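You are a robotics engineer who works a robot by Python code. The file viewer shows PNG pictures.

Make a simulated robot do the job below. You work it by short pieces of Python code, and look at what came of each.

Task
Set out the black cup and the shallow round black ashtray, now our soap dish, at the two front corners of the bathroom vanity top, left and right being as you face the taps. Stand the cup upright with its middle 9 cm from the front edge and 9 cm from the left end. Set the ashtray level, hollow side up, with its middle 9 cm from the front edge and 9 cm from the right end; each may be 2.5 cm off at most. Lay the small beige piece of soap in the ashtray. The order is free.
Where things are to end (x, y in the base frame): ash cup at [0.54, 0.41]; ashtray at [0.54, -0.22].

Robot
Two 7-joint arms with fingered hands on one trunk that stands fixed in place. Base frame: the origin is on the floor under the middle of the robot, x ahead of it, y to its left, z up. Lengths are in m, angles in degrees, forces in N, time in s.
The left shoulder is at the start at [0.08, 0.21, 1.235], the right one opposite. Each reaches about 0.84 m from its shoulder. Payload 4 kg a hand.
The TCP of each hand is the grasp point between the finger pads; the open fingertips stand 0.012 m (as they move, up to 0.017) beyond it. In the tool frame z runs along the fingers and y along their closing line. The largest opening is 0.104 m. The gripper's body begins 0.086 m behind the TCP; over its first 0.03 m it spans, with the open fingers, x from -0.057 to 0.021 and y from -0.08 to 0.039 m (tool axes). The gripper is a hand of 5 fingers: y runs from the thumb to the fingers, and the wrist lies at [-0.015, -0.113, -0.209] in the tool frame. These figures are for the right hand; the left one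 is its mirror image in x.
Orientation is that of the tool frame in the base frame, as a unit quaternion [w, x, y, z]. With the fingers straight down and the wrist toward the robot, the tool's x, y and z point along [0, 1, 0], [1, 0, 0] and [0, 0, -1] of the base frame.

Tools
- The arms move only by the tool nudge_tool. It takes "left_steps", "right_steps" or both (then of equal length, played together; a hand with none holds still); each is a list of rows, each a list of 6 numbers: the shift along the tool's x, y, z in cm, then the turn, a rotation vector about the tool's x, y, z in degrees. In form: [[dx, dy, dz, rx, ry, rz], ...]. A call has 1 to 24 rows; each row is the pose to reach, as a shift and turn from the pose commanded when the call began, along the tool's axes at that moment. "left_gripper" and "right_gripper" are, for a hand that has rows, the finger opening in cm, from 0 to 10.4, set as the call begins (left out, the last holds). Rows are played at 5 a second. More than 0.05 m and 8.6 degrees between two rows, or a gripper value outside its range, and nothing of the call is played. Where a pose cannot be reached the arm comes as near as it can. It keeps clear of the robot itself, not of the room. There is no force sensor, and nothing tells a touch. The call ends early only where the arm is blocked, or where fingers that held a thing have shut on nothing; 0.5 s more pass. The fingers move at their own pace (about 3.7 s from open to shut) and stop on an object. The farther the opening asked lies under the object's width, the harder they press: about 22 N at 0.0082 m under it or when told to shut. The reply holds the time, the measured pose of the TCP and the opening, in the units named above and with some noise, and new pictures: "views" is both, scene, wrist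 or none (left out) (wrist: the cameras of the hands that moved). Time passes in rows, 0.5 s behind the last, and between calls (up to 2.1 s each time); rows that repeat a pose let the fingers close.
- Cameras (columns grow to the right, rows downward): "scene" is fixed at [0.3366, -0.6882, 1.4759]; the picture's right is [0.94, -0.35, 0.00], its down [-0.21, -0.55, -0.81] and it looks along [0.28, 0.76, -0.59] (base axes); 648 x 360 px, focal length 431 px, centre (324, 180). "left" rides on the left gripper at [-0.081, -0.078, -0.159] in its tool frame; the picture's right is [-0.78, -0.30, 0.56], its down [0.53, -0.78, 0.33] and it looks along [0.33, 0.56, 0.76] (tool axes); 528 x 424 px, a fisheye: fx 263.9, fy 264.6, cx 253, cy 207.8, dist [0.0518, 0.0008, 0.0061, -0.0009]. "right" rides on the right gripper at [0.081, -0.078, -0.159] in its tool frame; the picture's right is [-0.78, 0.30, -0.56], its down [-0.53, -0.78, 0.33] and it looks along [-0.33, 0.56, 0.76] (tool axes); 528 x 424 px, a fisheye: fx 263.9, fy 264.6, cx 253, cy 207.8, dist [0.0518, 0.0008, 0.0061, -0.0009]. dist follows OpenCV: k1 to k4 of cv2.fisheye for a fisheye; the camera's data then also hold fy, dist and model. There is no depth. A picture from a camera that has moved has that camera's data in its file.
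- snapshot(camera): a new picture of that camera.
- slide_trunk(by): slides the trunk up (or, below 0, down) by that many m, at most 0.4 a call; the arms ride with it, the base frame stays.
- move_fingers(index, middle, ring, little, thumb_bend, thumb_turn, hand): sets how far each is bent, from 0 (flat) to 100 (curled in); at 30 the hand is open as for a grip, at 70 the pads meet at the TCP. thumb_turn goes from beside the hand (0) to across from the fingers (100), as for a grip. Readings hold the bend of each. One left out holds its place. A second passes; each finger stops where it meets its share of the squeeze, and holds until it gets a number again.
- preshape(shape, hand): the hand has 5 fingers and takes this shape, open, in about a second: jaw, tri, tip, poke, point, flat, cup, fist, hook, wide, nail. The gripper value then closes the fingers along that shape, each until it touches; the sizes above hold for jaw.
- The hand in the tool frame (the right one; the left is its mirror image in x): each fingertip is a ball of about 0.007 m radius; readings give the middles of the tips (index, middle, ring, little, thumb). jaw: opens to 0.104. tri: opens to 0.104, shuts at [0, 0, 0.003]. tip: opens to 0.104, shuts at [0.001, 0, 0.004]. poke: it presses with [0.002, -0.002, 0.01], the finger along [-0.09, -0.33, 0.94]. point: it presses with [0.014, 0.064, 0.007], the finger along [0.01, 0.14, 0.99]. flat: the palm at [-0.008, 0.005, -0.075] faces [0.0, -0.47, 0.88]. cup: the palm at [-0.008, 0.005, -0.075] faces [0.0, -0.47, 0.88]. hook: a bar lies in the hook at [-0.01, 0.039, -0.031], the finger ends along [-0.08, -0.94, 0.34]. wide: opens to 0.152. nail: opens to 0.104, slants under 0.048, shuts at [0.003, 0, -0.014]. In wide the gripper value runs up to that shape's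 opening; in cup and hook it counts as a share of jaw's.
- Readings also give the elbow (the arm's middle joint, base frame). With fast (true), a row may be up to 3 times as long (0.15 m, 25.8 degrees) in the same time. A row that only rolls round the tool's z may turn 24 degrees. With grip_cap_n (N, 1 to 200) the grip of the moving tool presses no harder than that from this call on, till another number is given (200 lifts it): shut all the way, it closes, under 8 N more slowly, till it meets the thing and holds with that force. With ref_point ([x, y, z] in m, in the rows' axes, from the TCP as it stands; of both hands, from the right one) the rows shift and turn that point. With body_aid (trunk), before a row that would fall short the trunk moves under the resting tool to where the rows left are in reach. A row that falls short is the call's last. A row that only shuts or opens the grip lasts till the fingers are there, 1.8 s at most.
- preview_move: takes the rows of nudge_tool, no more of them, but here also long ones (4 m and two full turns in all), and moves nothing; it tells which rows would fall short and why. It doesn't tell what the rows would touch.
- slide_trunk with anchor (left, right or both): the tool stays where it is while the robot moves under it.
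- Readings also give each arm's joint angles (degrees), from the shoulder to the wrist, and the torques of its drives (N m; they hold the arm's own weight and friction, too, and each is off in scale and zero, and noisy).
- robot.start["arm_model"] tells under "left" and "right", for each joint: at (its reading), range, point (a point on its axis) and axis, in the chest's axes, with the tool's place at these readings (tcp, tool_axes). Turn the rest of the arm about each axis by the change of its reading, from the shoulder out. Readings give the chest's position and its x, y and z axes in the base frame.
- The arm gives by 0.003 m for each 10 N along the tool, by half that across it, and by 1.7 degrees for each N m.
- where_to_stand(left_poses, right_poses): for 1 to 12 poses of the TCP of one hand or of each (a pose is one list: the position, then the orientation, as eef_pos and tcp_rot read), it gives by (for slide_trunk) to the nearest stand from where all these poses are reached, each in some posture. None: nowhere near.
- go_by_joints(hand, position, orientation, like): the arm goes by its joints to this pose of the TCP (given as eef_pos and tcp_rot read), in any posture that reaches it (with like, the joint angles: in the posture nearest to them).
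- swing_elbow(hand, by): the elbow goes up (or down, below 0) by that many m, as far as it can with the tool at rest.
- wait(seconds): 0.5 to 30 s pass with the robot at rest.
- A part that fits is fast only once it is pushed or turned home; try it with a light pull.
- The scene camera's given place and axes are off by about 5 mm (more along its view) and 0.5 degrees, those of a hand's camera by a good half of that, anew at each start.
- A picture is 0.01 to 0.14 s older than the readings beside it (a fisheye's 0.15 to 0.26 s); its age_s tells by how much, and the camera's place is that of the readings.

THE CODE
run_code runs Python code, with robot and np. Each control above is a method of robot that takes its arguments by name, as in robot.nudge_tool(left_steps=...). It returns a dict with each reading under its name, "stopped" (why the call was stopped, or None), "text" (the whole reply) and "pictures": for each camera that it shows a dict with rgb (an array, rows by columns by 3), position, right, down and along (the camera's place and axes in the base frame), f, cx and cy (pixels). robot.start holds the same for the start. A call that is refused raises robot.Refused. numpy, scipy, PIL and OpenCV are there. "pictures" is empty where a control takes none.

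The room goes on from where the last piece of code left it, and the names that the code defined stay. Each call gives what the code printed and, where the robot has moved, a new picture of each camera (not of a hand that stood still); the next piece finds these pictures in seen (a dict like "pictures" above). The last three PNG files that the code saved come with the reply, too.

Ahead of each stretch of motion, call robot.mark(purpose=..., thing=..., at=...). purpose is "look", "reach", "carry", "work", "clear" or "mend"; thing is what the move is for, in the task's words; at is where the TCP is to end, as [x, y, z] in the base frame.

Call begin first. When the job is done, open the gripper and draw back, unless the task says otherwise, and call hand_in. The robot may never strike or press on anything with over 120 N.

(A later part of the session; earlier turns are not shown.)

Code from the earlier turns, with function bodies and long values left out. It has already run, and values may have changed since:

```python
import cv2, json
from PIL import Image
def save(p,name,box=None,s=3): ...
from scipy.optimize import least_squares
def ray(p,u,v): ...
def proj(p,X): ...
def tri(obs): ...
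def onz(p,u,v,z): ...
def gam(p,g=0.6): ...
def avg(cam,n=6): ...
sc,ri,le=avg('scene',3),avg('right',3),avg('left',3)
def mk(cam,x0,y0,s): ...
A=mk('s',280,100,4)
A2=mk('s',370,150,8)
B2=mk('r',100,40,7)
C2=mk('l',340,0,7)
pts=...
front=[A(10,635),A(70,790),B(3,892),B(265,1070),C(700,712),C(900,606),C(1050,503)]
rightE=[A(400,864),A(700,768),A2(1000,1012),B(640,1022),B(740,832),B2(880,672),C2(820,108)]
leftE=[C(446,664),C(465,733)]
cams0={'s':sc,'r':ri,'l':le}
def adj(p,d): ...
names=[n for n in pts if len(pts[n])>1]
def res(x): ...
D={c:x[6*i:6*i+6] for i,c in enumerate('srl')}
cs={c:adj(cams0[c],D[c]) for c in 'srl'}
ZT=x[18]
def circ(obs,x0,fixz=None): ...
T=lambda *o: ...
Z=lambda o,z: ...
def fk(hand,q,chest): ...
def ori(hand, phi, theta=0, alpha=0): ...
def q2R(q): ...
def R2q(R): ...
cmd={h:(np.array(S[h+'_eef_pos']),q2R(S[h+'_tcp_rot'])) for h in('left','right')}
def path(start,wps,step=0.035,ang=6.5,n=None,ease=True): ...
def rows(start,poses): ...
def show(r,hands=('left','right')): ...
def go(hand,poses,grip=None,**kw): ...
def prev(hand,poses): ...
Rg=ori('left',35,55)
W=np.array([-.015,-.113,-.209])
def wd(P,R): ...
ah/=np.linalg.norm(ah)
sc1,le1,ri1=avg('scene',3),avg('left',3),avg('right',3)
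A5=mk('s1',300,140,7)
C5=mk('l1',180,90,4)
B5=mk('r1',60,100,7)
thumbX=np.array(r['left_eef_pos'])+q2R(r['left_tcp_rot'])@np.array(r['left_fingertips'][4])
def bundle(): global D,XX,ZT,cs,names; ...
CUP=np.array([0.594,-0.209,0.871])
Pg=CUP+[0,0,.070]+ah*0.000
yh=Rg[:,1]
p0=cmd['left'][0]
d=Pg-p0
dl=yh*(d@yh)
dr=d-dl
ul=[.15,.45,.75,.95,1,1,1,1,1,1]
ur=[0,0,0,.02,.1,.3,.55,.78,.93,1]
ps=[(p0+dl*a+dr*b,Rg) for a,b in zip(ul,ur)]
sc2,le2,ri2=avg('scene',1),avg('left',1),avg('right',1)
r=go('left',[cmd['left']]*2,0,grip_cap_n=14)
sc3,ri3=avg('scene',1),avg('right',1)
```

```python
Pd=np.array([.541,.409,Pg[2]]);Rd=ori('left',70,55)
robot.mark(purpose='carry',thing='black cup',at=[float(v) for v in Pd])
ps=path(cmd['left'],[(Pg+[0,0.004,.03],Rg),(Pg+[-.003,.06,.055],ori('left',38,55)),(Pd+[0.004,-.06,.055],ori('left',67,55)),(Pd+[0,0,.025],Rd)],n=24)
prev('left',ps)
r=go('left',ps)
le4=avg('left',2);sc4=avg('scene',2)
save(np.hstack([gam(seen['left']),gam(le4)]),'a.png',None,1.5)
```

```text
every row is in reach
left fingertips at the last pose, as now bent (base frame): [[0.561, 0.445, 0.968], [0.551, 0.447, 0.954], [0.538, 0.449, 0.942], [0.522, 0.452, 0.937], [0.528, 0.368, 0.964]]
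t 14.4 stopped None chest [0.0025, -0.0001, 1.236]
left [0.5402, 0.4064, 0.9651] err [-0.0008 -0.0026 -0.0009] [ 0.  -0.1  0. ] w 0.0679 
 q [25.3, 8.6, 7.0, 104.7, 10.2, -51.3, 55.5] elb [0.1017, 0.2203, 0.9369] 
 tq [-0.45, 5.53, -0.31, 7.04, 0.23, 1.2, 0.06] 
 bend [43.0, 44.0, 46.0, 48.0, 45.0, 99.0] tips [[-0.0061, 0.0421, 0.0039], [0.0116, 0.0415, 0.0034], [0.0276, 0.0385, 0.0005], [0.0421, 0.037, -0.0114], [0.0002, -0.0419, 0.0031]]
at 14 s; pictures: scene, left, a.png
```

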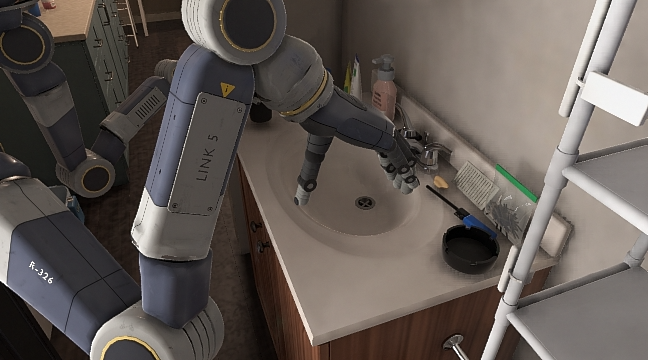

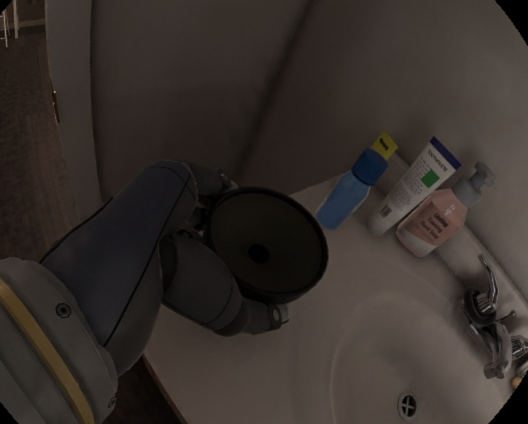

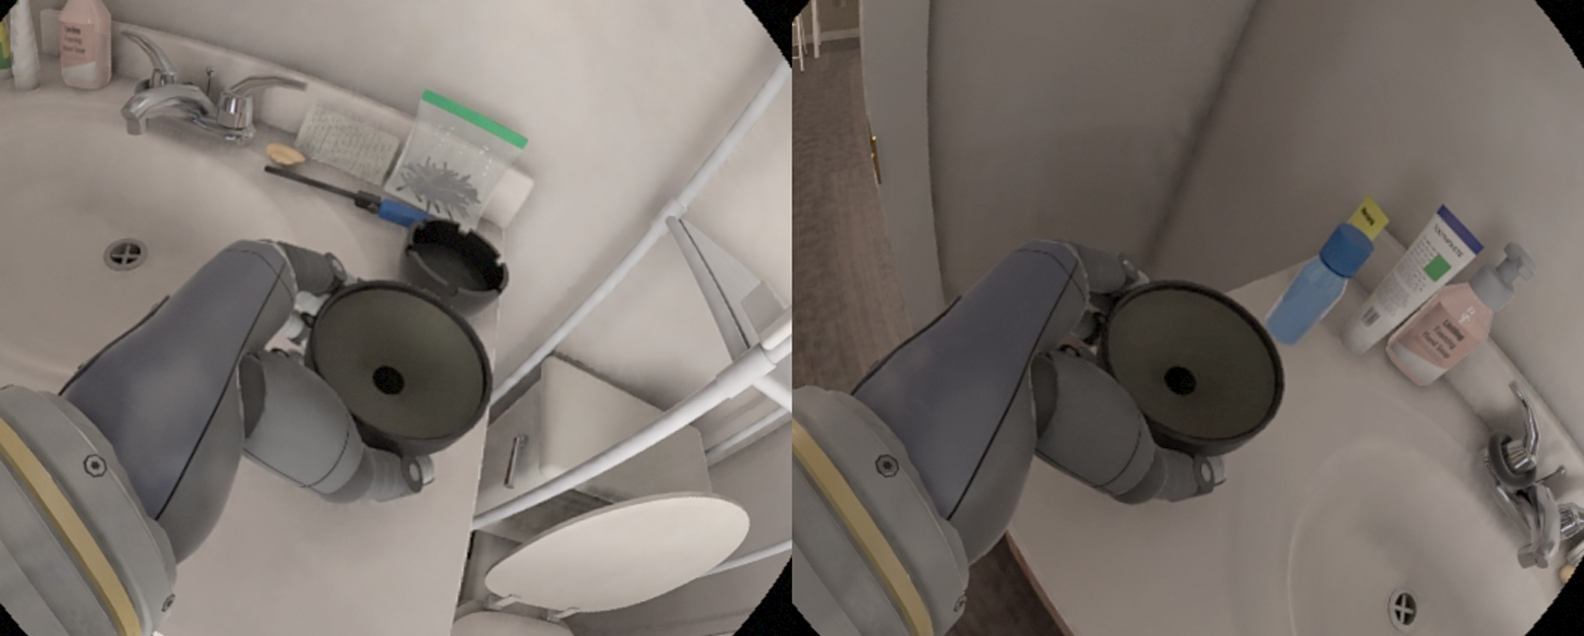

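```python
Pd=np.array([.541,.410,.9410])
ps=[(Pd+[0,0,h],Rd) for h in (.017,.009,.004,.001,0)]
r=go('left',ps)
le5=avg('left',1)
robot.mark(purpose='clear',thing='black cup',at=[.43,.33,1.20])
r=go('left',[cmd['left']],10.4)
le6=avg('left',1)
save(np.hstack([gam(le5)[130:400,130:400],gam(le6)[130:400,130:400]]),'a.png',None,3)
```

```text
t 15.7 stopped None chest [0.002, -0.0006, 1.2361]
left [0.5403, 0.4085, 0.9415] err [-0.0007 -0.0015  0.0005] [ 0.2 -0.3  0.1] w 0.0665 
 q [25.2, 6.7, 7.0, 101.8, 11.2, -46.3, 54.4] elb [0.0941, 0.2138, 0.9329] 
 tq [-0.13, 2.84, 0.08, 5.01, -0.04, 0.46, -0.01] 
 bend [43.0, 44.0, 46.0, 48.0, 46.0, 99.0] tips [[-0.0061, 0.0421, 0.0039], [0.0116, 0.0415, 0.0034], [0.0276, 0.0385, 0.0005], [0.0413, 0.0348, -0.01], [0.0002, -0.0419, 0.0031]]
t 17.1 stopped None chest [0.0025, -0.0002, 1.236]
left [0.5389, 0.4081, 0.9397] err [-0.0021 -0.0019 -0.0013] [ 0.1 -0.2  0.1] w 0.104 
 q [25.1, 6.6, 7.0, 101.7, 11.2, -46.3, 54.4] elb [0.0941, 0.2135, 0.9365] 
 tq [0.12, 5.53, -0.1, 7.07, 0.25, 1.01, 0.0] 
 bend [30.0, 30.0, 30.0, 32.0, 30.0, 97.0] tips [[-0.0062, 0.0585, 0.0027], [0.0107, 0.0579, 0.0039], [0.0269, 0.0584, -0.0002], [0.0431, 0.0565, -0.0198], [0.0005, -0.0598, 0.0023]]
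at 17 s; pictures: scene, left, a.png
```

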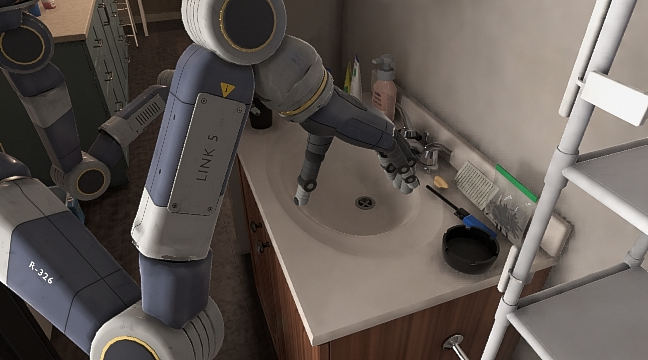

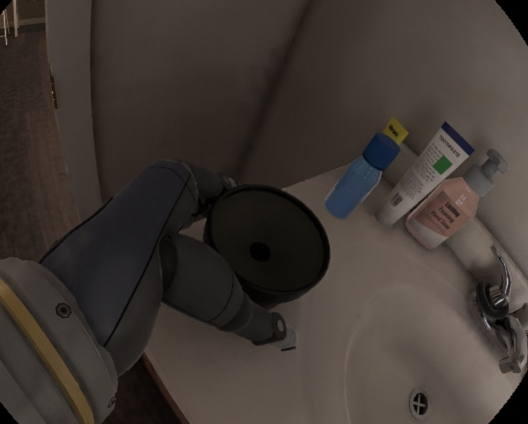

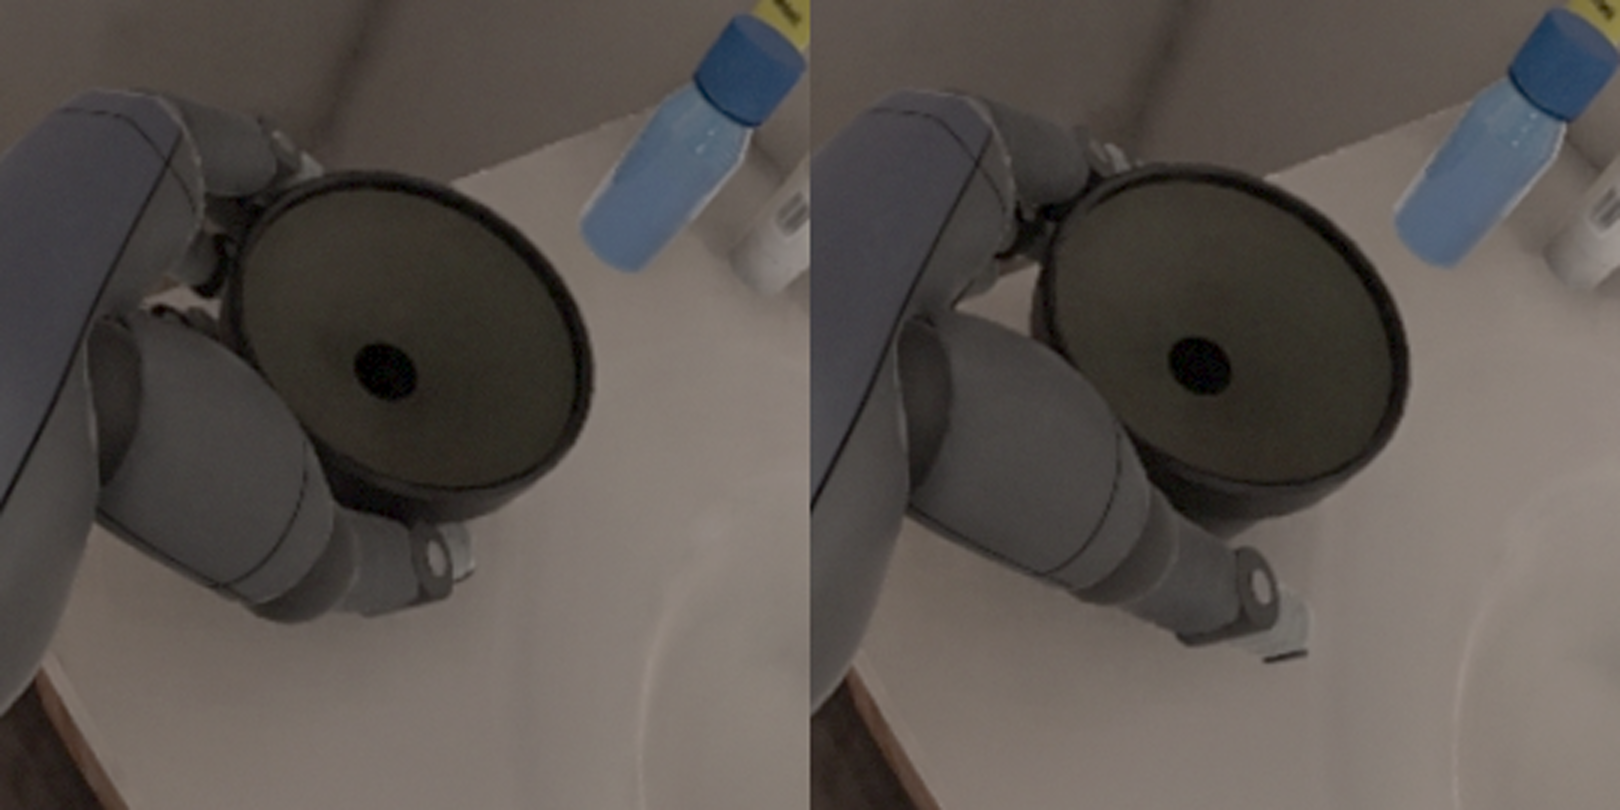

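```python
Pk=np.array([.50,.25,1.23])
robot.mark(purpose='clear',thing='black cup',at=[float(v) for v in Pk])
zb=Rd[:,2]
ps=path(cmd['left'],[(Pd-0.03*zb+[0,0,.01],Rd),(Pd-0.07*zb+[0,0,.05],Rd),(Pk,ori('left',42,55))]);print(len(ps))
prev('left',ps)
r=go('left',ps)
sc7,ri7=avg('scene',2),avg('right',2)
save(np.hstack([gam(sc)[150:290,400:530],gam(sc7)[150:290,400:530]]),'a.png',None,5)
```

```text
14
every row is in reach
left fingertips at the last pose, as now bent (base frame): [[0.547, 0.284, 1.233], [0.54, 0.29, 1.218], [0.532, 0.3, 1.207], [0.514, 0.316, 1.205], [0.455, 0.208, 1.228]]
t 21.0 stopped None chest [0.0029, -0.0002, 1.236]
left [0.4977, 0.2519, 1.2297] err [-0.0023  0.0019 -0.0003] [0.1 0.2 0.3] w 0.104 
 q [25.0, 52.7, 0.1, 122.4, 28.9, -113.1, 64.3] elb [0.2834, 0.3055, 1.0365] 
 tq [0.01, 9.19, 0.93, 1.45, 0.24, 0.98, -0.04] 
 bend [30.0, 30.0, 30.0, 31.0, 30.0, 97.0] tips [[-0.0062, 0.0585, 0.0027], [0.0102, 0.0586, 0.0034], [0.0269, 0.0584, -0.0002], [0.0432, 0.0574, -0.0187], [-0.0007, -0.0584, 0.0016]]
at 21 s; pictures: scene, left, a.png
```

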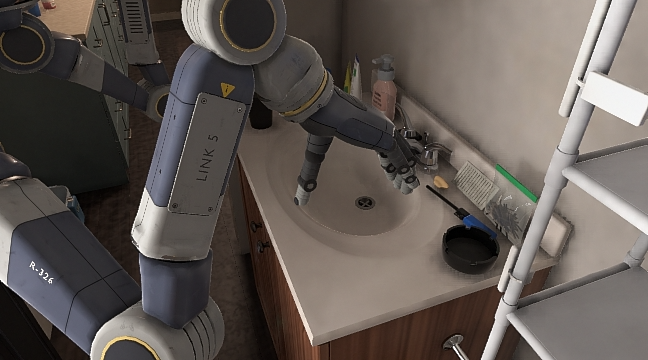

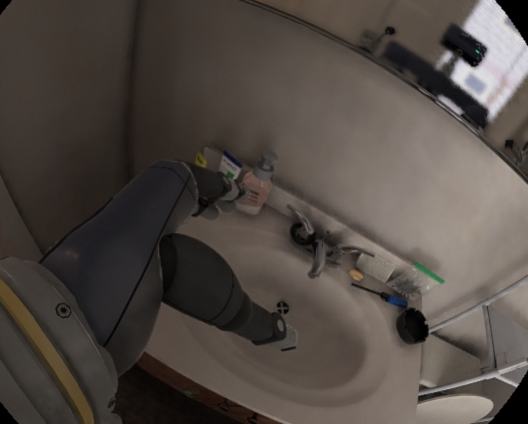

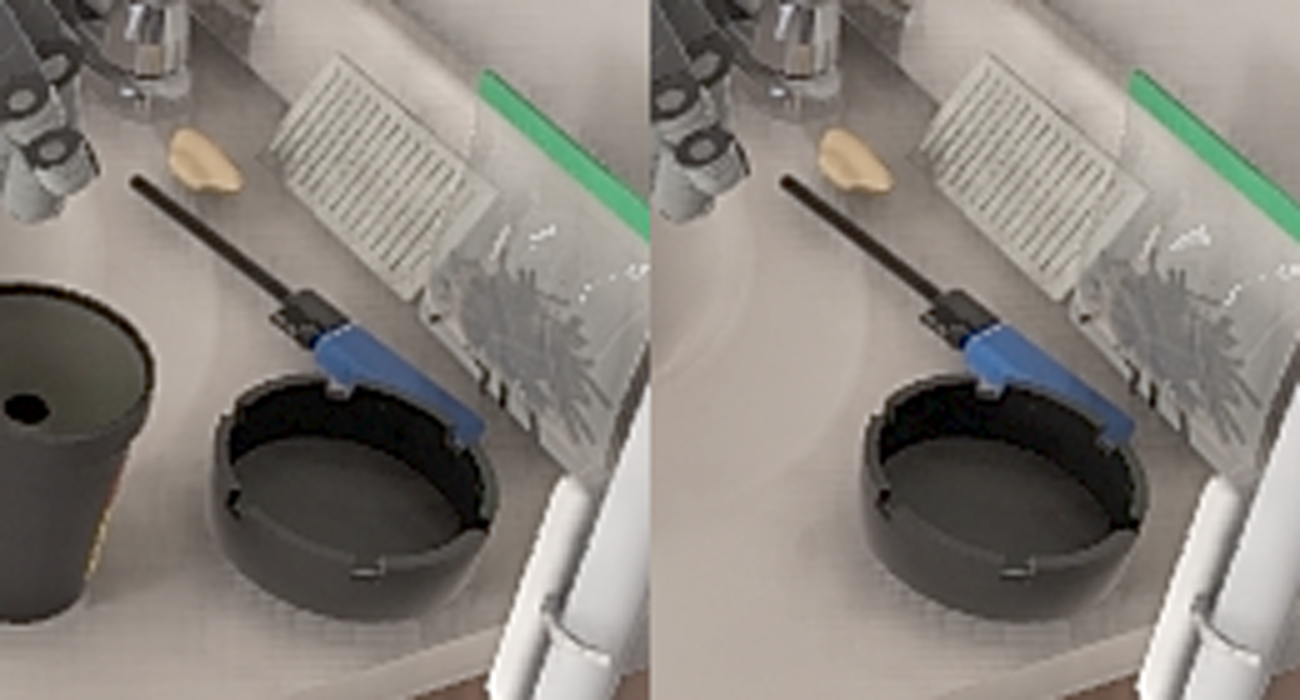

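```python
print('ashtop',*circ([A2(588,700),A2(640,625),A2(720,598),A2(860,617),A2(940,667),A2(1030,780),A2(980,885),A2(890,910),A2(720,880),A2(640,820),B2(520,595),B2(620,565),B2(760,650),B2(795,720),B2(775,800),B2(680,850),C2(790,230),C2(900,143),C2(1060,160),C2(1130,215),C2(1030,367),C2(860,345),C5(520,425),C5(640,480),C5(690,590),C5(620,648),C5(490,595),C5(445,490)],[.77,-.24,.91,.05]))
print('ashbot',*circ([A2(620,895),A2(720,967),A2(840,993),A2(940,965),B2(600,882),B2(680,875),C2(880,420),C2(980,440),C2(1060,425)],[.77,-.24,.87,.05],ZT))
le7=avg('left',1);cams0['l7']=le7;cs['l7']=adj(le7,D['l'])
for c,u,v in [('l7',400,65),('l7',300,17),('l7',500,155),('l',30,52)]:
    o_,d_=ray(cs[c],u,v);print('mirror',[o_+d_*(xx-o_[0])/d_[0] for xx in(.83,.95)])
up=np.array([0,0,.18])
ASH=np.array([.783,-.240,.871]);Ra=ori('right',-35,15)
Pa=ASH+[0,0,.021]+0.006*np.array([.574,.819,0])
Rb=ori('right',-30,15);Pb=np.array([.54,-.218,.892])+0.006*np.array([.5,.866,0])
Rs_=ori('right',80,-66,5);Ps_=np.array([.855,-.033,.882]);print(wd(Ps_,Rs_),Ps_+Rs_@W,'cam',Ps_+Rs_@[.081,-.078,-.159])
prev('right',[(Pa+up+[0,0,.06],Ra),(Pa+up,Ra),(Pa+up+[0,0,.04],Ra),(Pb+up+[0,0,.04],Rb),(Pb+up,Rb),(Pb+up+[0,0,.07],Rb),(Ps_+up+[-.1,0,.06],Rs_),(Ps_+up,Rs_),(Ps_+up+[-.1,0,.06],Rs_),(Pb+up+[0,0,.05],ori('right',50,-35,5))])
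```

```text
ashtop [ 0.7829 -0.2395  0.9055  0.0504] [-1.4 -0.1  1.3  0.8 -2.6 -0.3  0.8  0.5  0.7 -1.4 -1.1 -0.4 -1.5 -0.1 -1.9 -0.7 -0.2  2.   2.1  0.6  0.4  2.6 -0.7  0.7  0.4 -1.8  1.5 -0.2]
ashbot [ 0.7849 -0.2406  0.8746  0.0436] [ 0.6 -0.5 -0.2  0.1  0.7 -0.1  0.4 -0.9 -0. ]
mirror [array([0.83  , 0.1955, 1.3529]), array([0.95  , 0.1772, 1.3443])]
mirror [array([0.83  , 0.3634, 1.3471]), array([0.95  , 0.3908, 1.3369])]
mirror [array([ 0.83  , -0.0346,  1.3344]), array([ 0.95  , -0.1154,  1.3208])]
mirror [array([0.83  , 0.3386, 1.3359]), array([0.95  , 0.4012, 1.3506])]
[0.585 0.976] [ 0.6598 -0.1314  0.9764] cam [ 0.6703 -0.0934  0.8697]
every row is in reach
right fingertips at the last pose, as now bent (base frame): [[0.574, -0.164, 1.12], [0.585, -0.173, 1.129], [0.594, -0.181, 1.142], [0.593, -0.184, 1.166], [0.506, -0.26, 1.116]]
at 21 s; pictures: scene
```

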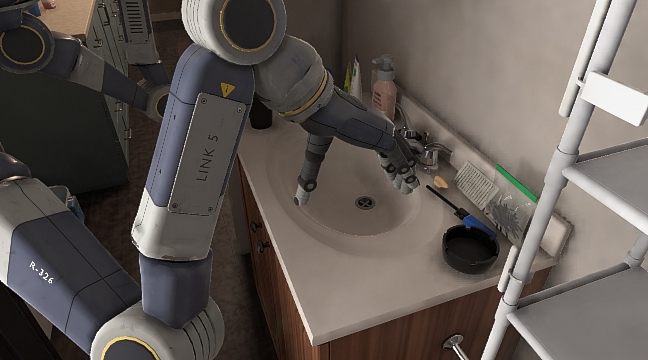

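```python
robot.mark(purpose='reach',thing='ashtray',at=[float(v) for v in Pa])
r=robot.slide_trunk(by=-0.18)
for h in cmd: cmd[h]=(cmd[h][0]-up,cmd[h][1])
show(r)
r=robot.preshape(shape='wide',hand='right');show(r,('right',))
ps=path(cmd['right'],[(Pa+[-.05,-.008,.10],ori('right',-30,13)),(Pa+[0,0,.06],Ra)]);print(len(ps))
prev('right',ps)
r=go('right',ps,13.0)
sc8,ri8,le8=avg('scene',2),avg('right',2),avg('left',2)
save(gam(sc8),'a.png',(370,130,530,290),6)
save(gam(ri8),'b.png',None,2)
save(gam(le8),'c.png',None,2)
```

```text
t 23.8 stopped None chest [0.0029, -0.0005, 1.0563]
left [0.4981, 0.2512, 1.0497] err [-0.0019  0.0012 -0.0003] [0.2 0.1 0.2] w 0.104 
 q [25.0, 52.8, -0.1, 122.3, 28.9, -112.9, 64.4] elb [0.2851, 0.3071, 0.8608] 
 tq [0.1, 8.15, 0.51, 1.88, 0.08, 1.12, -0.03] 
 bend [30.0, 30.0, 30.0, 31.0, 30.0, 97.0] tips [[-0.0062, 0.0585, 0.0027], [0.0102, 0.0586, 0.0034], [0.0269, 0.0584, -0.0002], [0.0432, 0.0574, -0.0187], [-0.0007, -0.0584, 0.0016]]
right [0.4985, -0.3195, 0.9904] err [-0.0017 -0.0013  0.0012] [0. 0. 0.] w 0.1037 
 q [45.6, 69.6, -28.5, 99.4, 47.4, -115.5, 14.4] elb [0.2675, -0.4109, 0.9333] 
 tq [0.67, 13.64, 1.69, 1.94, -0.13, 0.85, -0.05] 
 bend [30.0, 30.0, 30.0, 30.0, 30.0, 97.0] tips [[0.0065, 0.0582, 0.0028], [-0.0116, 0.0594, 0.0036], [-0.0283, 0.0593, 0.0009], [-0.0433, 0.0566, -0.0189], [-0.0005, -0.0592, 0.0022]]
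t 24.7 stopped None chest [0.0031, -0.0005, 1.0562]
right [0.4989, -0.3194, 0.9899] err [-0.0013 -0.0012  0.0007] [0. 0. 0.] w 0.1508 
 q [45.6, 69.5, -28.5, 99.5, 47.4, -115.4, 14.3] elb [0.2675, -0.4109, 0.9333] 
 tq [0.74, 13.75, 1.98, 2.26, -0.07, 0.84, -0.02] 
 bend [14.0, 17.0, 15.0, 1.0, 0.0, 100.0] tips [[0.006, 0.083, -0.0142], [-0.011, 0.0816, -0.0133], [-0.0279, 0.0803, -0.0134], [-0.0455, 0.0759, -0.0363], [0.0002, -0.0824, -0.0142]]
12
every row is in reach
right fingertips at the last pose, as now bent (base frame): [[0.853, -0.28, 0.968], [0.843, -0.294, 0.963], [0.832, -0.306, 0.959], [0.816, -0.322, 0.976], [0.714, -0.191, 0.966]]
t 28.1 stopped None chest [0.0036, 0.0002, 1.0566]
right [0.785, -0.235, 0.9512] err [-0.0014  0.0001 -0.0008] [-0.3  0.   0.1] w 0.1295 
 q [10.2, 90.6, -42.8, 24.8, 30.1, -71.9, 47.2] elb [0.376, -0.2779, 1.0446] 
 tq [0.9, 19.63, 0.46, 5.61, -0.24, 0.58, -0.03] 
 bend [23.0, 23.0, 21.0, 13.0, 0.0, 100.0] tips [[0.0054, 0.0708, -0.0049], [-0.0112, 0.0717, -0.0038], [-0.0279, 0.0732, -0.008], [-0.0429, 0.0687, -0.0277], [0.0001, -0.0734, -0.0064]]
at 28 s; pictures: scene, right, left, a.png, b.png, c.png
```

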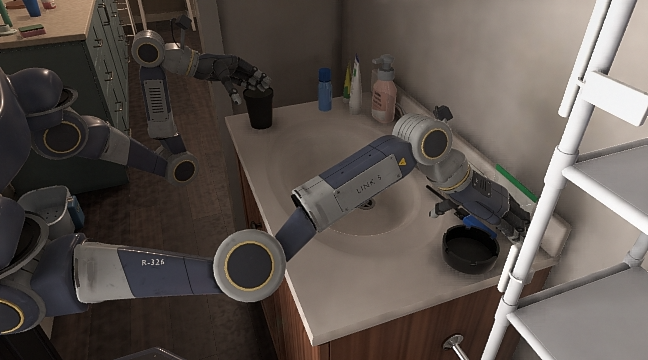

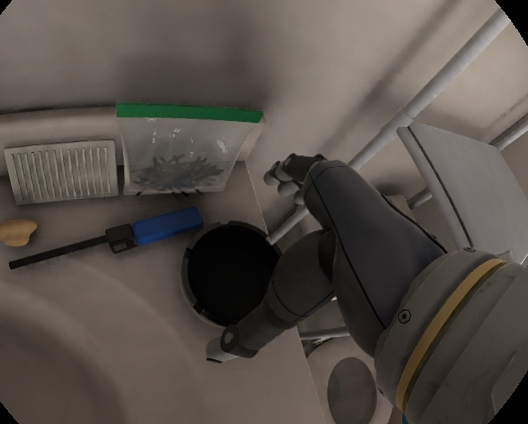

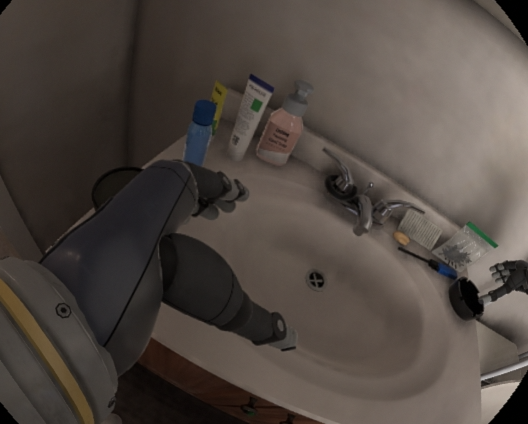

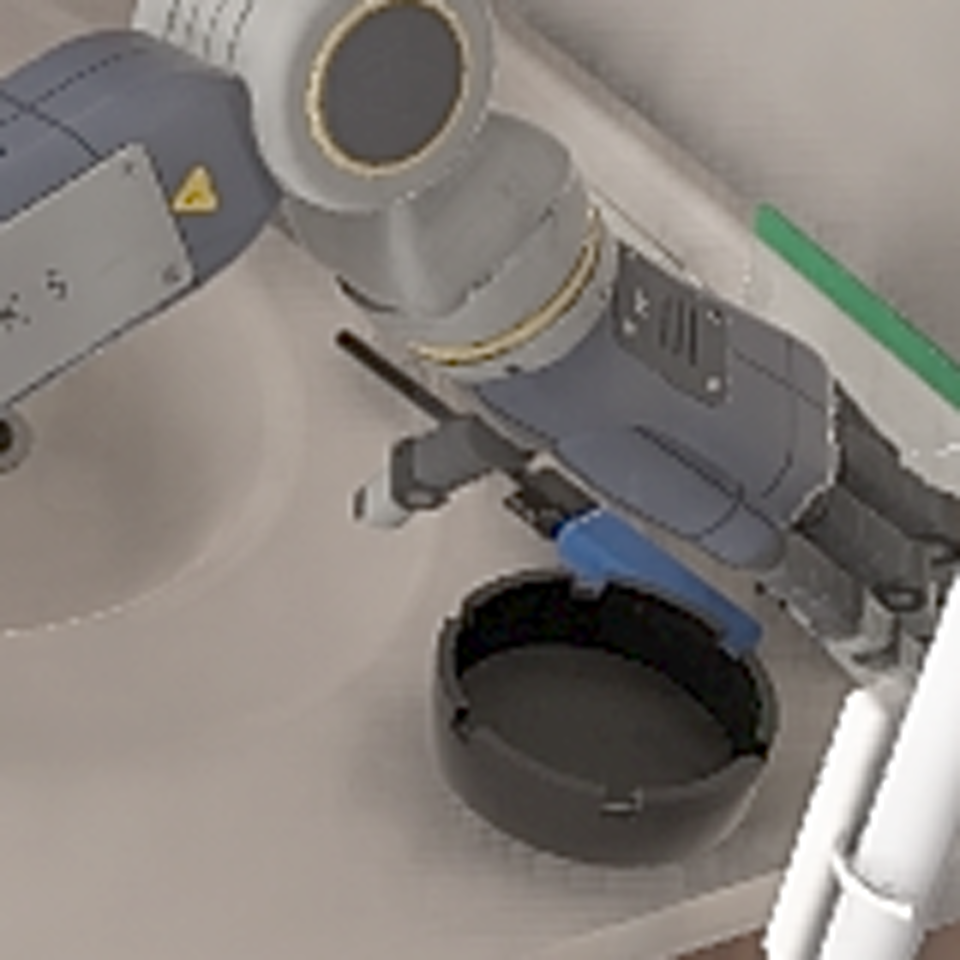

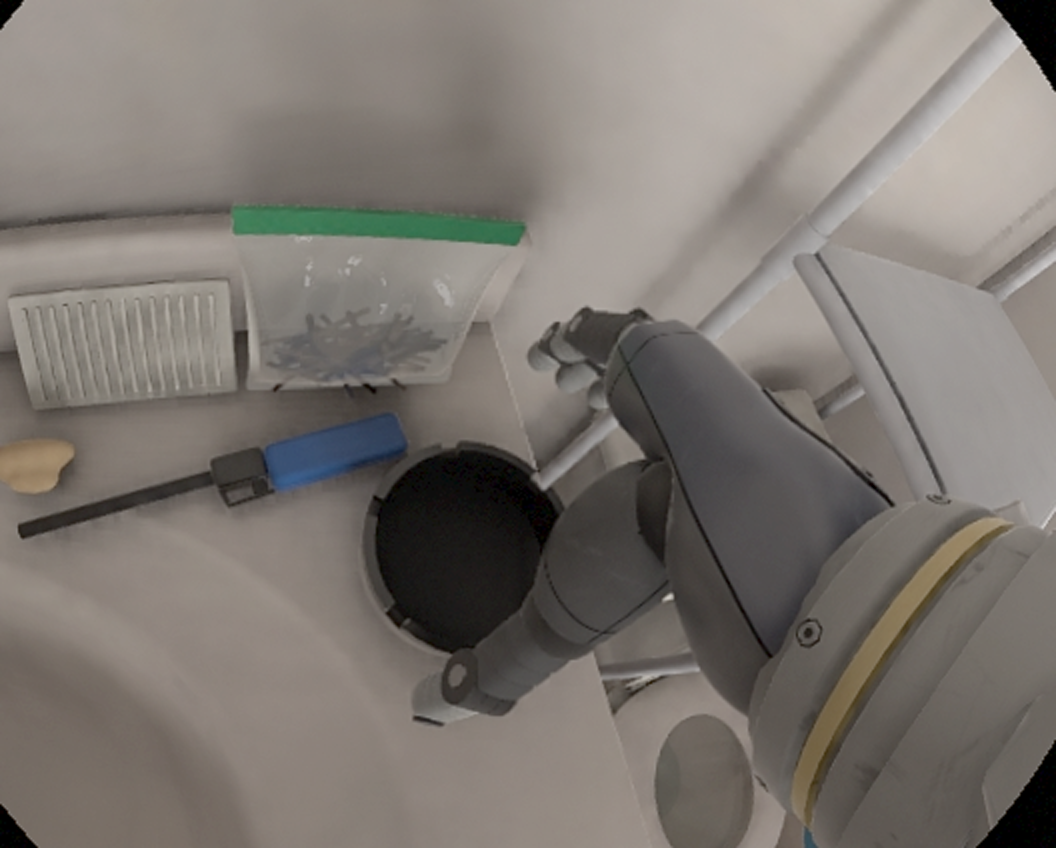

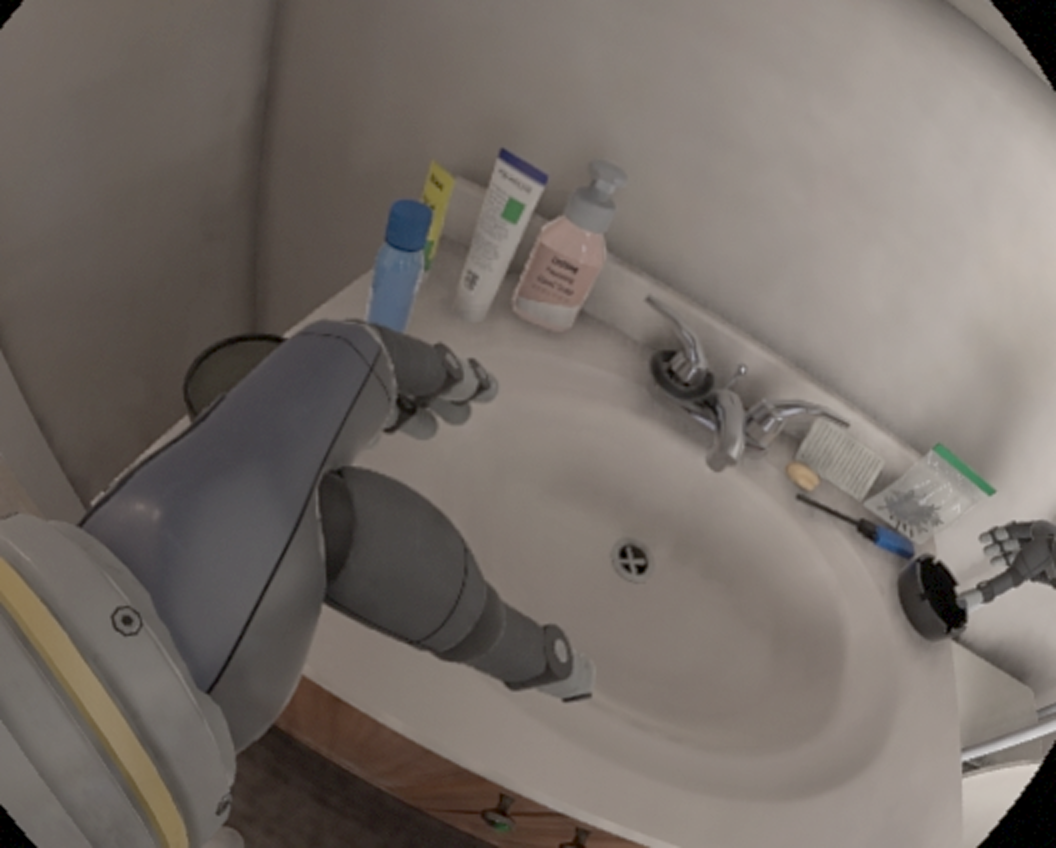

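```python
B8=mk('r8',0,0,2);C8=mk('l8',0,0,2)
cams0.update(r8=ri8,l8=le8,s8=sc8)
pts['ltip']+=[B8(24,530),C8(799,497)];pts['cardtl'].append(B8(8,297));pts['cardtr']+=[B8(229,280),C8(886,458)];pts['cardbl'].append(B8(33,407));pts['cardbr']+=[B8(236,392),C8(863,501)]
pts['gl']+=[B8(232,207),C8(939,443)];pts['gr']+=[B8(526,224),C8(996,491)];pts['n1'].append(B8(449,448));pts['n2'].append(B8(536,479));pts['drain'].append(C8(632,560))
rightE+=[B8(497,350),B8(630,780),C8(962,800)]
bundle()
print('ashtop',*circ([B8(380,490),B8(410,455),B8(490,447),B8(366,545),B8(385,600),B8(430,645),B8(560,503)],[.77,-.24,.91,.05],.9055))
for c in ['r8']:
    im=cv2.resize(gam(cams0[c]),None,fx=2,fy=2)
    t=np.linspace(0,6.28,60)
    for X in [np.c_[.7835+.0505*np.cos(t),-.24+.0505*np.sin(t),0*t+.9055],np.array(r['right_eef_pos'])+np.array(r['right_fingertips'])@q2R(r['right_tcp_rot']).T]:
        for u,v in proj(cs[c],X): cv2.circle(im,(int(u*2+1),int(v*2+1)),2,(255,0,0),-1)
    Image.fromarray(im).save('a.png')
```

```text
82.43487887079723 [[-0.0025 -0.003  -0.0042 -0.0081 -0.0087  0.004 ]
 [ 0.0005 -0.     -0.0065 -0.0036  0.0065 -0.0059]
 [-0.0008 -0.0021  0.0054 -0.0044  0.0026 -0.0003]] [ 0.8707  0.4487 -0.3063  0.4915 -0.0089]
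drain [0.7304 0.0946 0.76  ]
corner [ 0.4513 -0.3035  0.87  ]
soap [ 0.8548 -0.0348  0.8839]
ltip [ 0.8226 -0.0315  0.8788]
cuphole [ 0.6588 -0.2098  0.9498]
cardtl [ 0.9216 -0.0302  0.9256]
cardtr [ 0.9229 -0.1419  0.9246]
cardbl [ 0.8886 -0.0305  0.878 ]
cardbr [ 0.8879 -0.1423  0.8765]
handle [ 0.8696 -0.0339  0.9607]
gl [ 0.8909 -0.1483  0.999 ]
n1 [ 0.8304 -0.2421  0.9047]
n2 [ 0.8081 -0.2839  0.9042]
hole2 [ 0.5935 -0.2115  0.9505]
gr [ 0.8872 -0.2622  0.9986]
thumb [ 0.5705 -0.1901  0.995 ]
ashtop [ 0.7824 -0.2432  2.1269  0.0504] [-0.5  1.  -0.2 -0.1 -0.8  0.8 -0.2]
at 28 s; pictures: a.png
```

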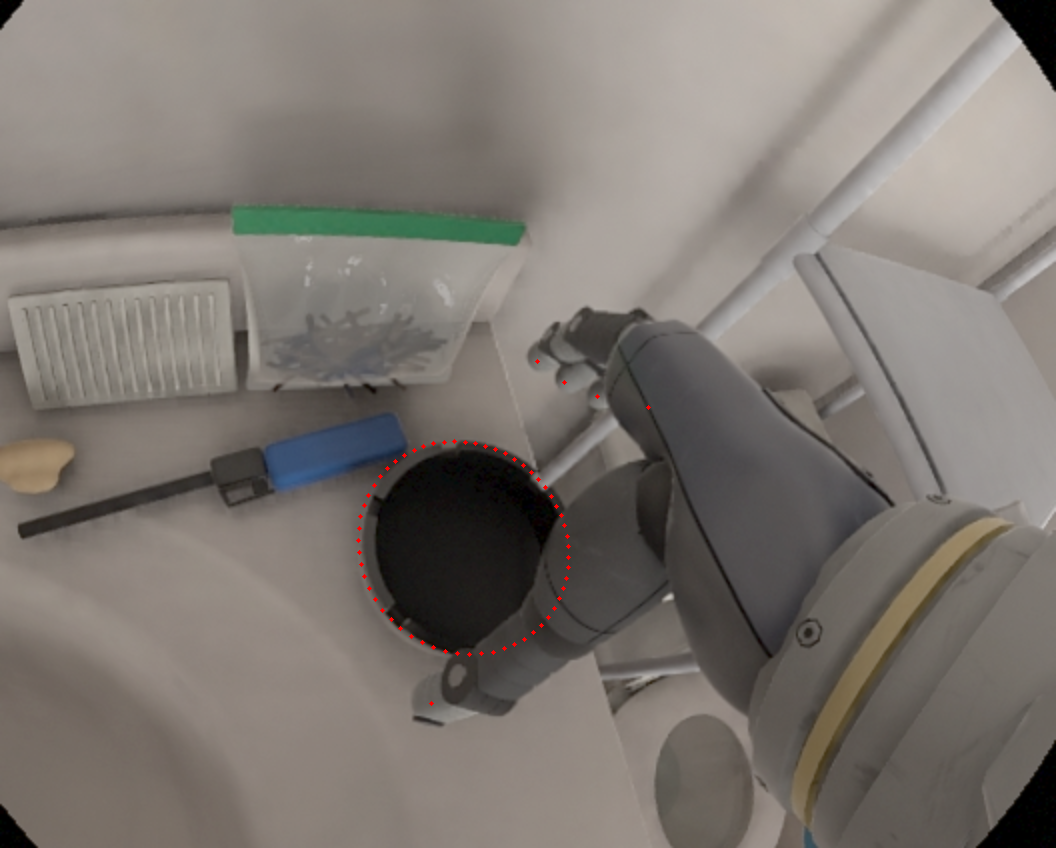

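```python
ASH=np.array([.7825,-.243,.871])
Pa=ASH+[0.001,0,.021]+0.005*np.array([.574,.819,0])
robot.mark(purpose='reach',thing='ashtray',at=[float(v) for v in Pa])
ps=[(Pa+[0,0,h],Ra) for h in (.05,.033,.017,.006,0)]
r=go('right',ps)
sc9,ri9=avg('scene',1),avg('right',2)
save(gam(sc9),'a.png',(400,160,540,300),6)
save(gam(ri9),'b.png',None,2)
```

```text
t 29.4 stopped None chest [0.0036, 0.0002, 1.0566]
right [0.7827, -0.2404, 0.892] err [-0.0037 -0.0015  0.    ] [-0.3  0.   0.1] w 0.1295 
 q [12.2, 82.9, -43.2, 29.6, 27.9, -68.3, 49.4] elb [0.3672, -0.2871, 1.0029] 
 tq [0.3, 20.97, 0.78, 5.28, -0.23, 0.76, -0.11] 
 bend [23.0, 23.0, 21.0, 13.0, 0.0, 100.0] tips [[0.0054, 0.0708, -0.0049], [-0.0112, 0.0717, -0.0038], [-0.0279, 0.0732, -0.008], [-0.0429, 0.0687, -0.0277], [0.0001, -0.0734, -0.0064]]
at 29 s; pictures: scene, right, a.png, b.png
```

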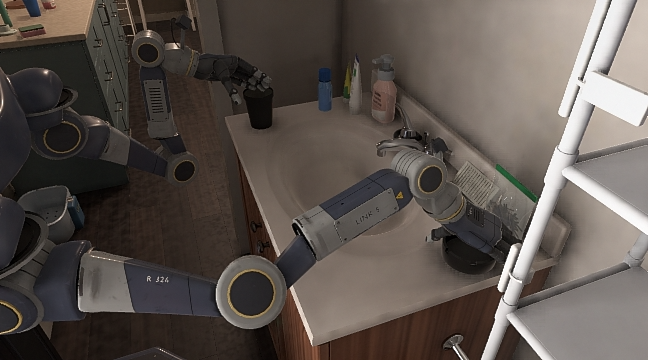

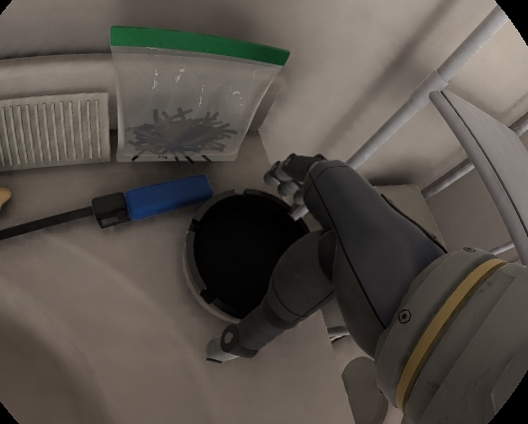

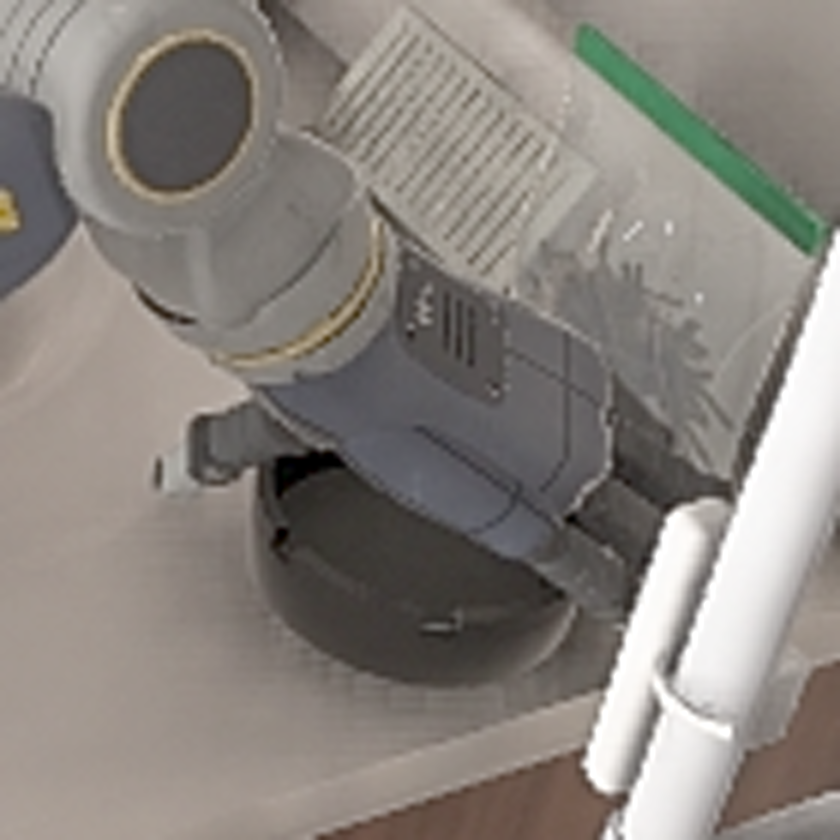

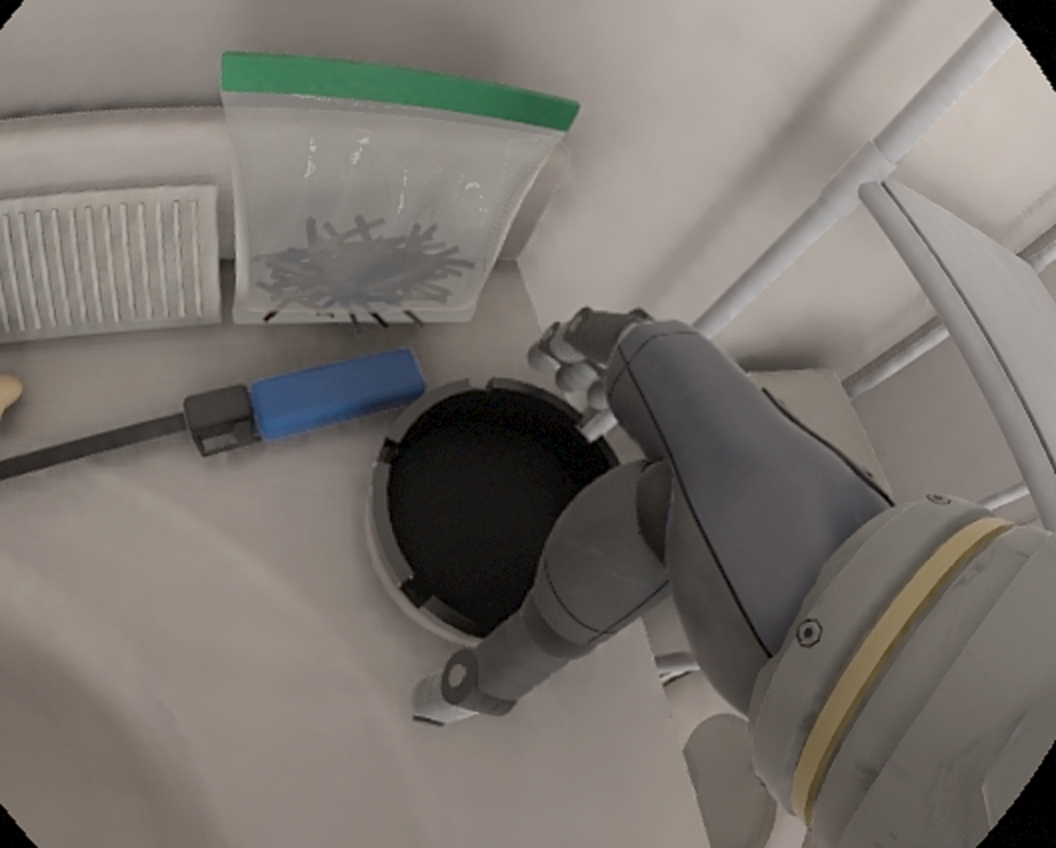

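```python
Pa2=Pa+[.002,.002,-.001]
r=go('right',[(Pa2,Ra)]*8,0,grip_cap_n=16)
sc10,ri10=avg('scene',1),avg('right',2)
save(gam(sc10),'a.png',(400,160,540,300),6)
save(gam(ri10),'b.png',None,2)
```

```text
t 31.5 stopped None chest [0.0034, 0.0003, 1.0567]
right [0.7861, -0.237, 0.8925] err [-0.0023 -0.0001  0.0015] [-0.1  0.1 -0.1] w 0.0948 
 q [11.5, 83.4, -43.1, 28.4, 28.0, -67.9, 49.3] elb [0.3662, -0.2821, 1.0069] 
 tq [0.34, 19.97, 0.14, 5.07, -0.27, 0.56, -0.12] 
 bend [34.0, 33.0, 38.0, 38.0, 33.0, 97.0] tips [[0.0054, 0.0538, 0.0035], [-0.0111, 0.0551, 0.0042], [-0.0269, 0.05, 0.0003], [-0.0426, 0.0497, -0.0149], [0.0, -0.0558, 0.0024]]
at 31 s; pictures: scene, right, a.png, b.png
```

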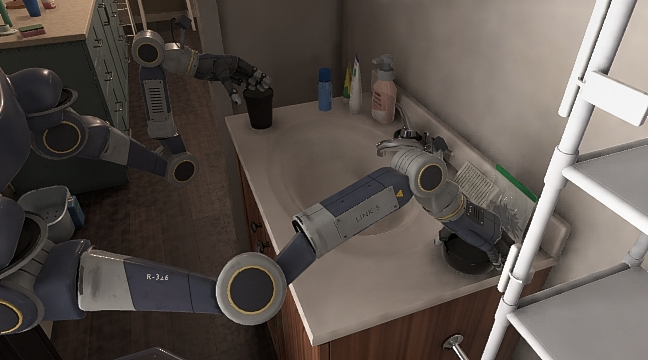

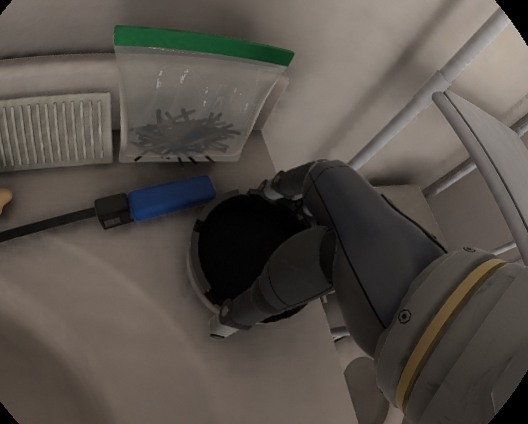

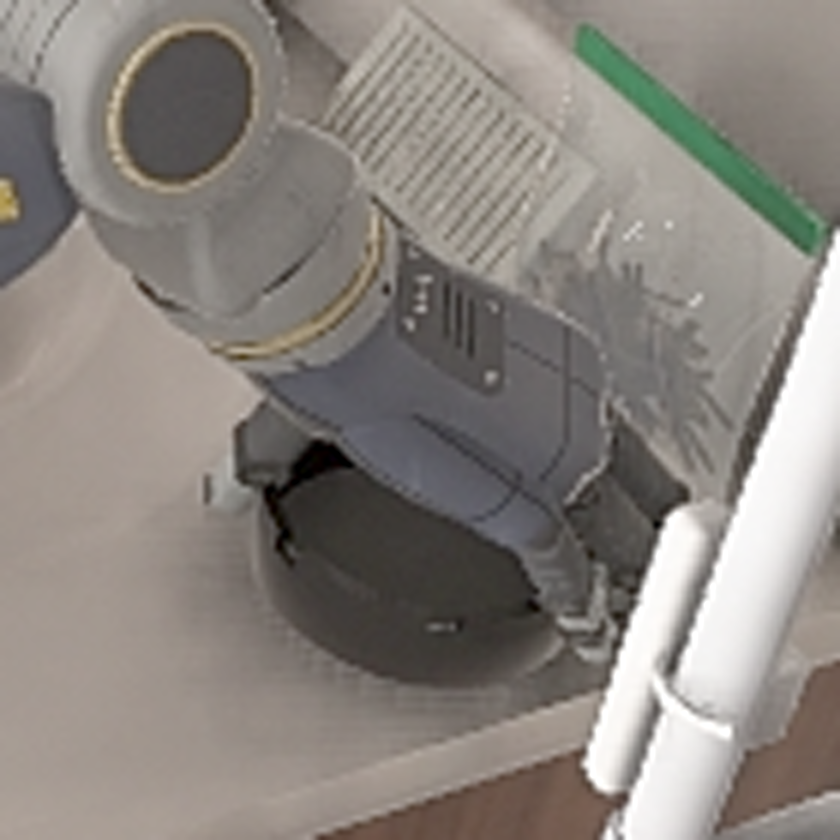

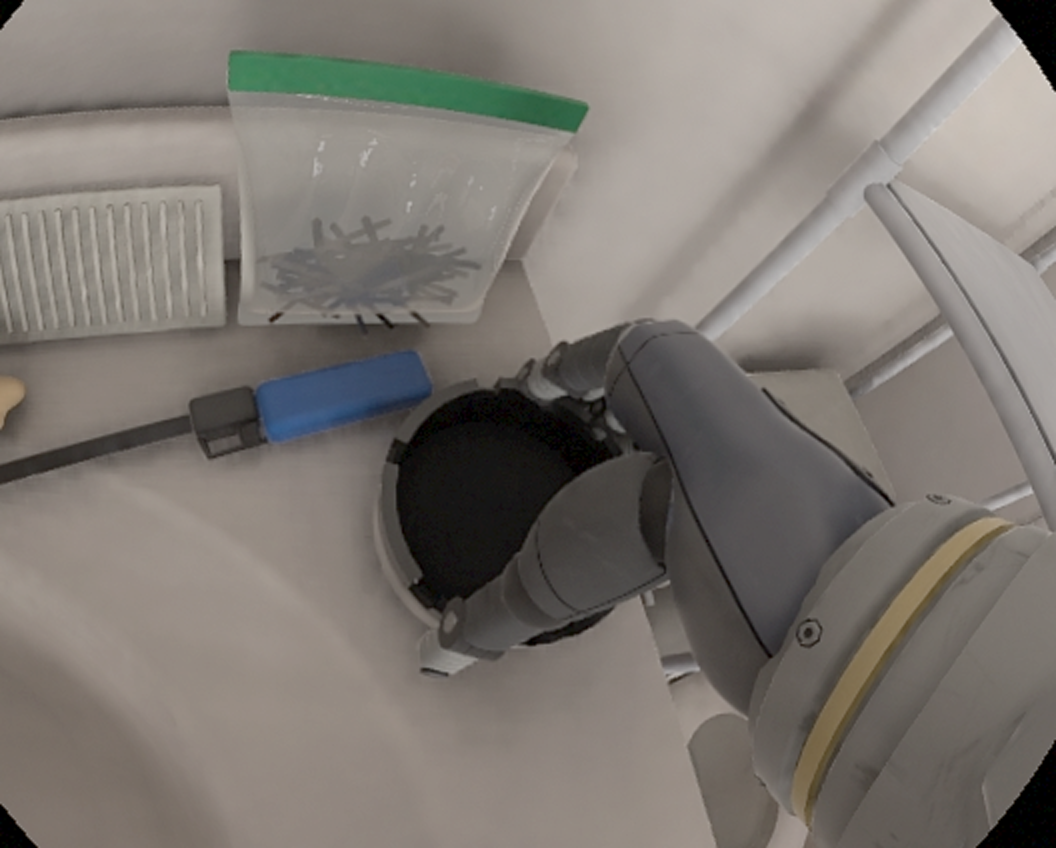

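```python
Rb=ori('right',-28,15)
Pb=np.array([.540,-.219,Pa2[2]])+[.004,.006,0]
robot.mark(purpose='carry',thing='ashtray',at=[float(v) for v in Pb])
ps=path(cmd['right'],[(Pa2+[-.002,0,.018],Ra),(Pa2+[-.03,.004,.036],Ra),(Pb+[.03,-.003,.036],Rb),(Pb+[0,0,.018],Rb)],step=.025);print(len(ps))
prev('right',ps)
r=go('right',ps)
sc11,ri11,le11=avg('scene',1),avg('right',2),avg('left',1)
save(gam(sc11),'a.png',(260,200,420,360),6)
save(np.hstack([gam(ri10)[140:360,160:380],gam(ri11)[140:360,160:380]]),'b.png',None,3)
```

```text
14
every row is in reach
right fingertips at the last pose, as now bent (base frame): [[0.593, -0.232, 0.907], [0.586, -0.247, 0.903], [0.574, -0.26, 0.902], [0.565, -0.277, 0.913], [0.493, -0.186, 0.906]]
t 34.7 stopped None chest [0.002, -0.0, 1.0544]
right [0.5426, -0.2129, 0.9095] err [-0.0014  0.0001  0.0005] [ 0.2 -0.1 -0.2] w 0.0936 
 q [38.3, 59.7, -47.5, 105.7, 30.6, -105.1, 60.6] elb [0.2699, -0.3776, 0.8934] 
 tq [0.22, 13.56, 2.53, 2.57, -0.37, 0.58, -0.11] 
 bend [35.0, 34.0, 38.0, 39.0, 33.0, 98.0] tips [[0.0062, 0.0519, 0.0035], [-0.0113, 0.0536, 0.004], [-0.0283, 0.0494, 0.0], [-0.0427, 0.0485, -0.014], [-0.0001, -0.0564, 0.0019]]
at 35 s; pictures: scene, right, a.png, b.png
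```

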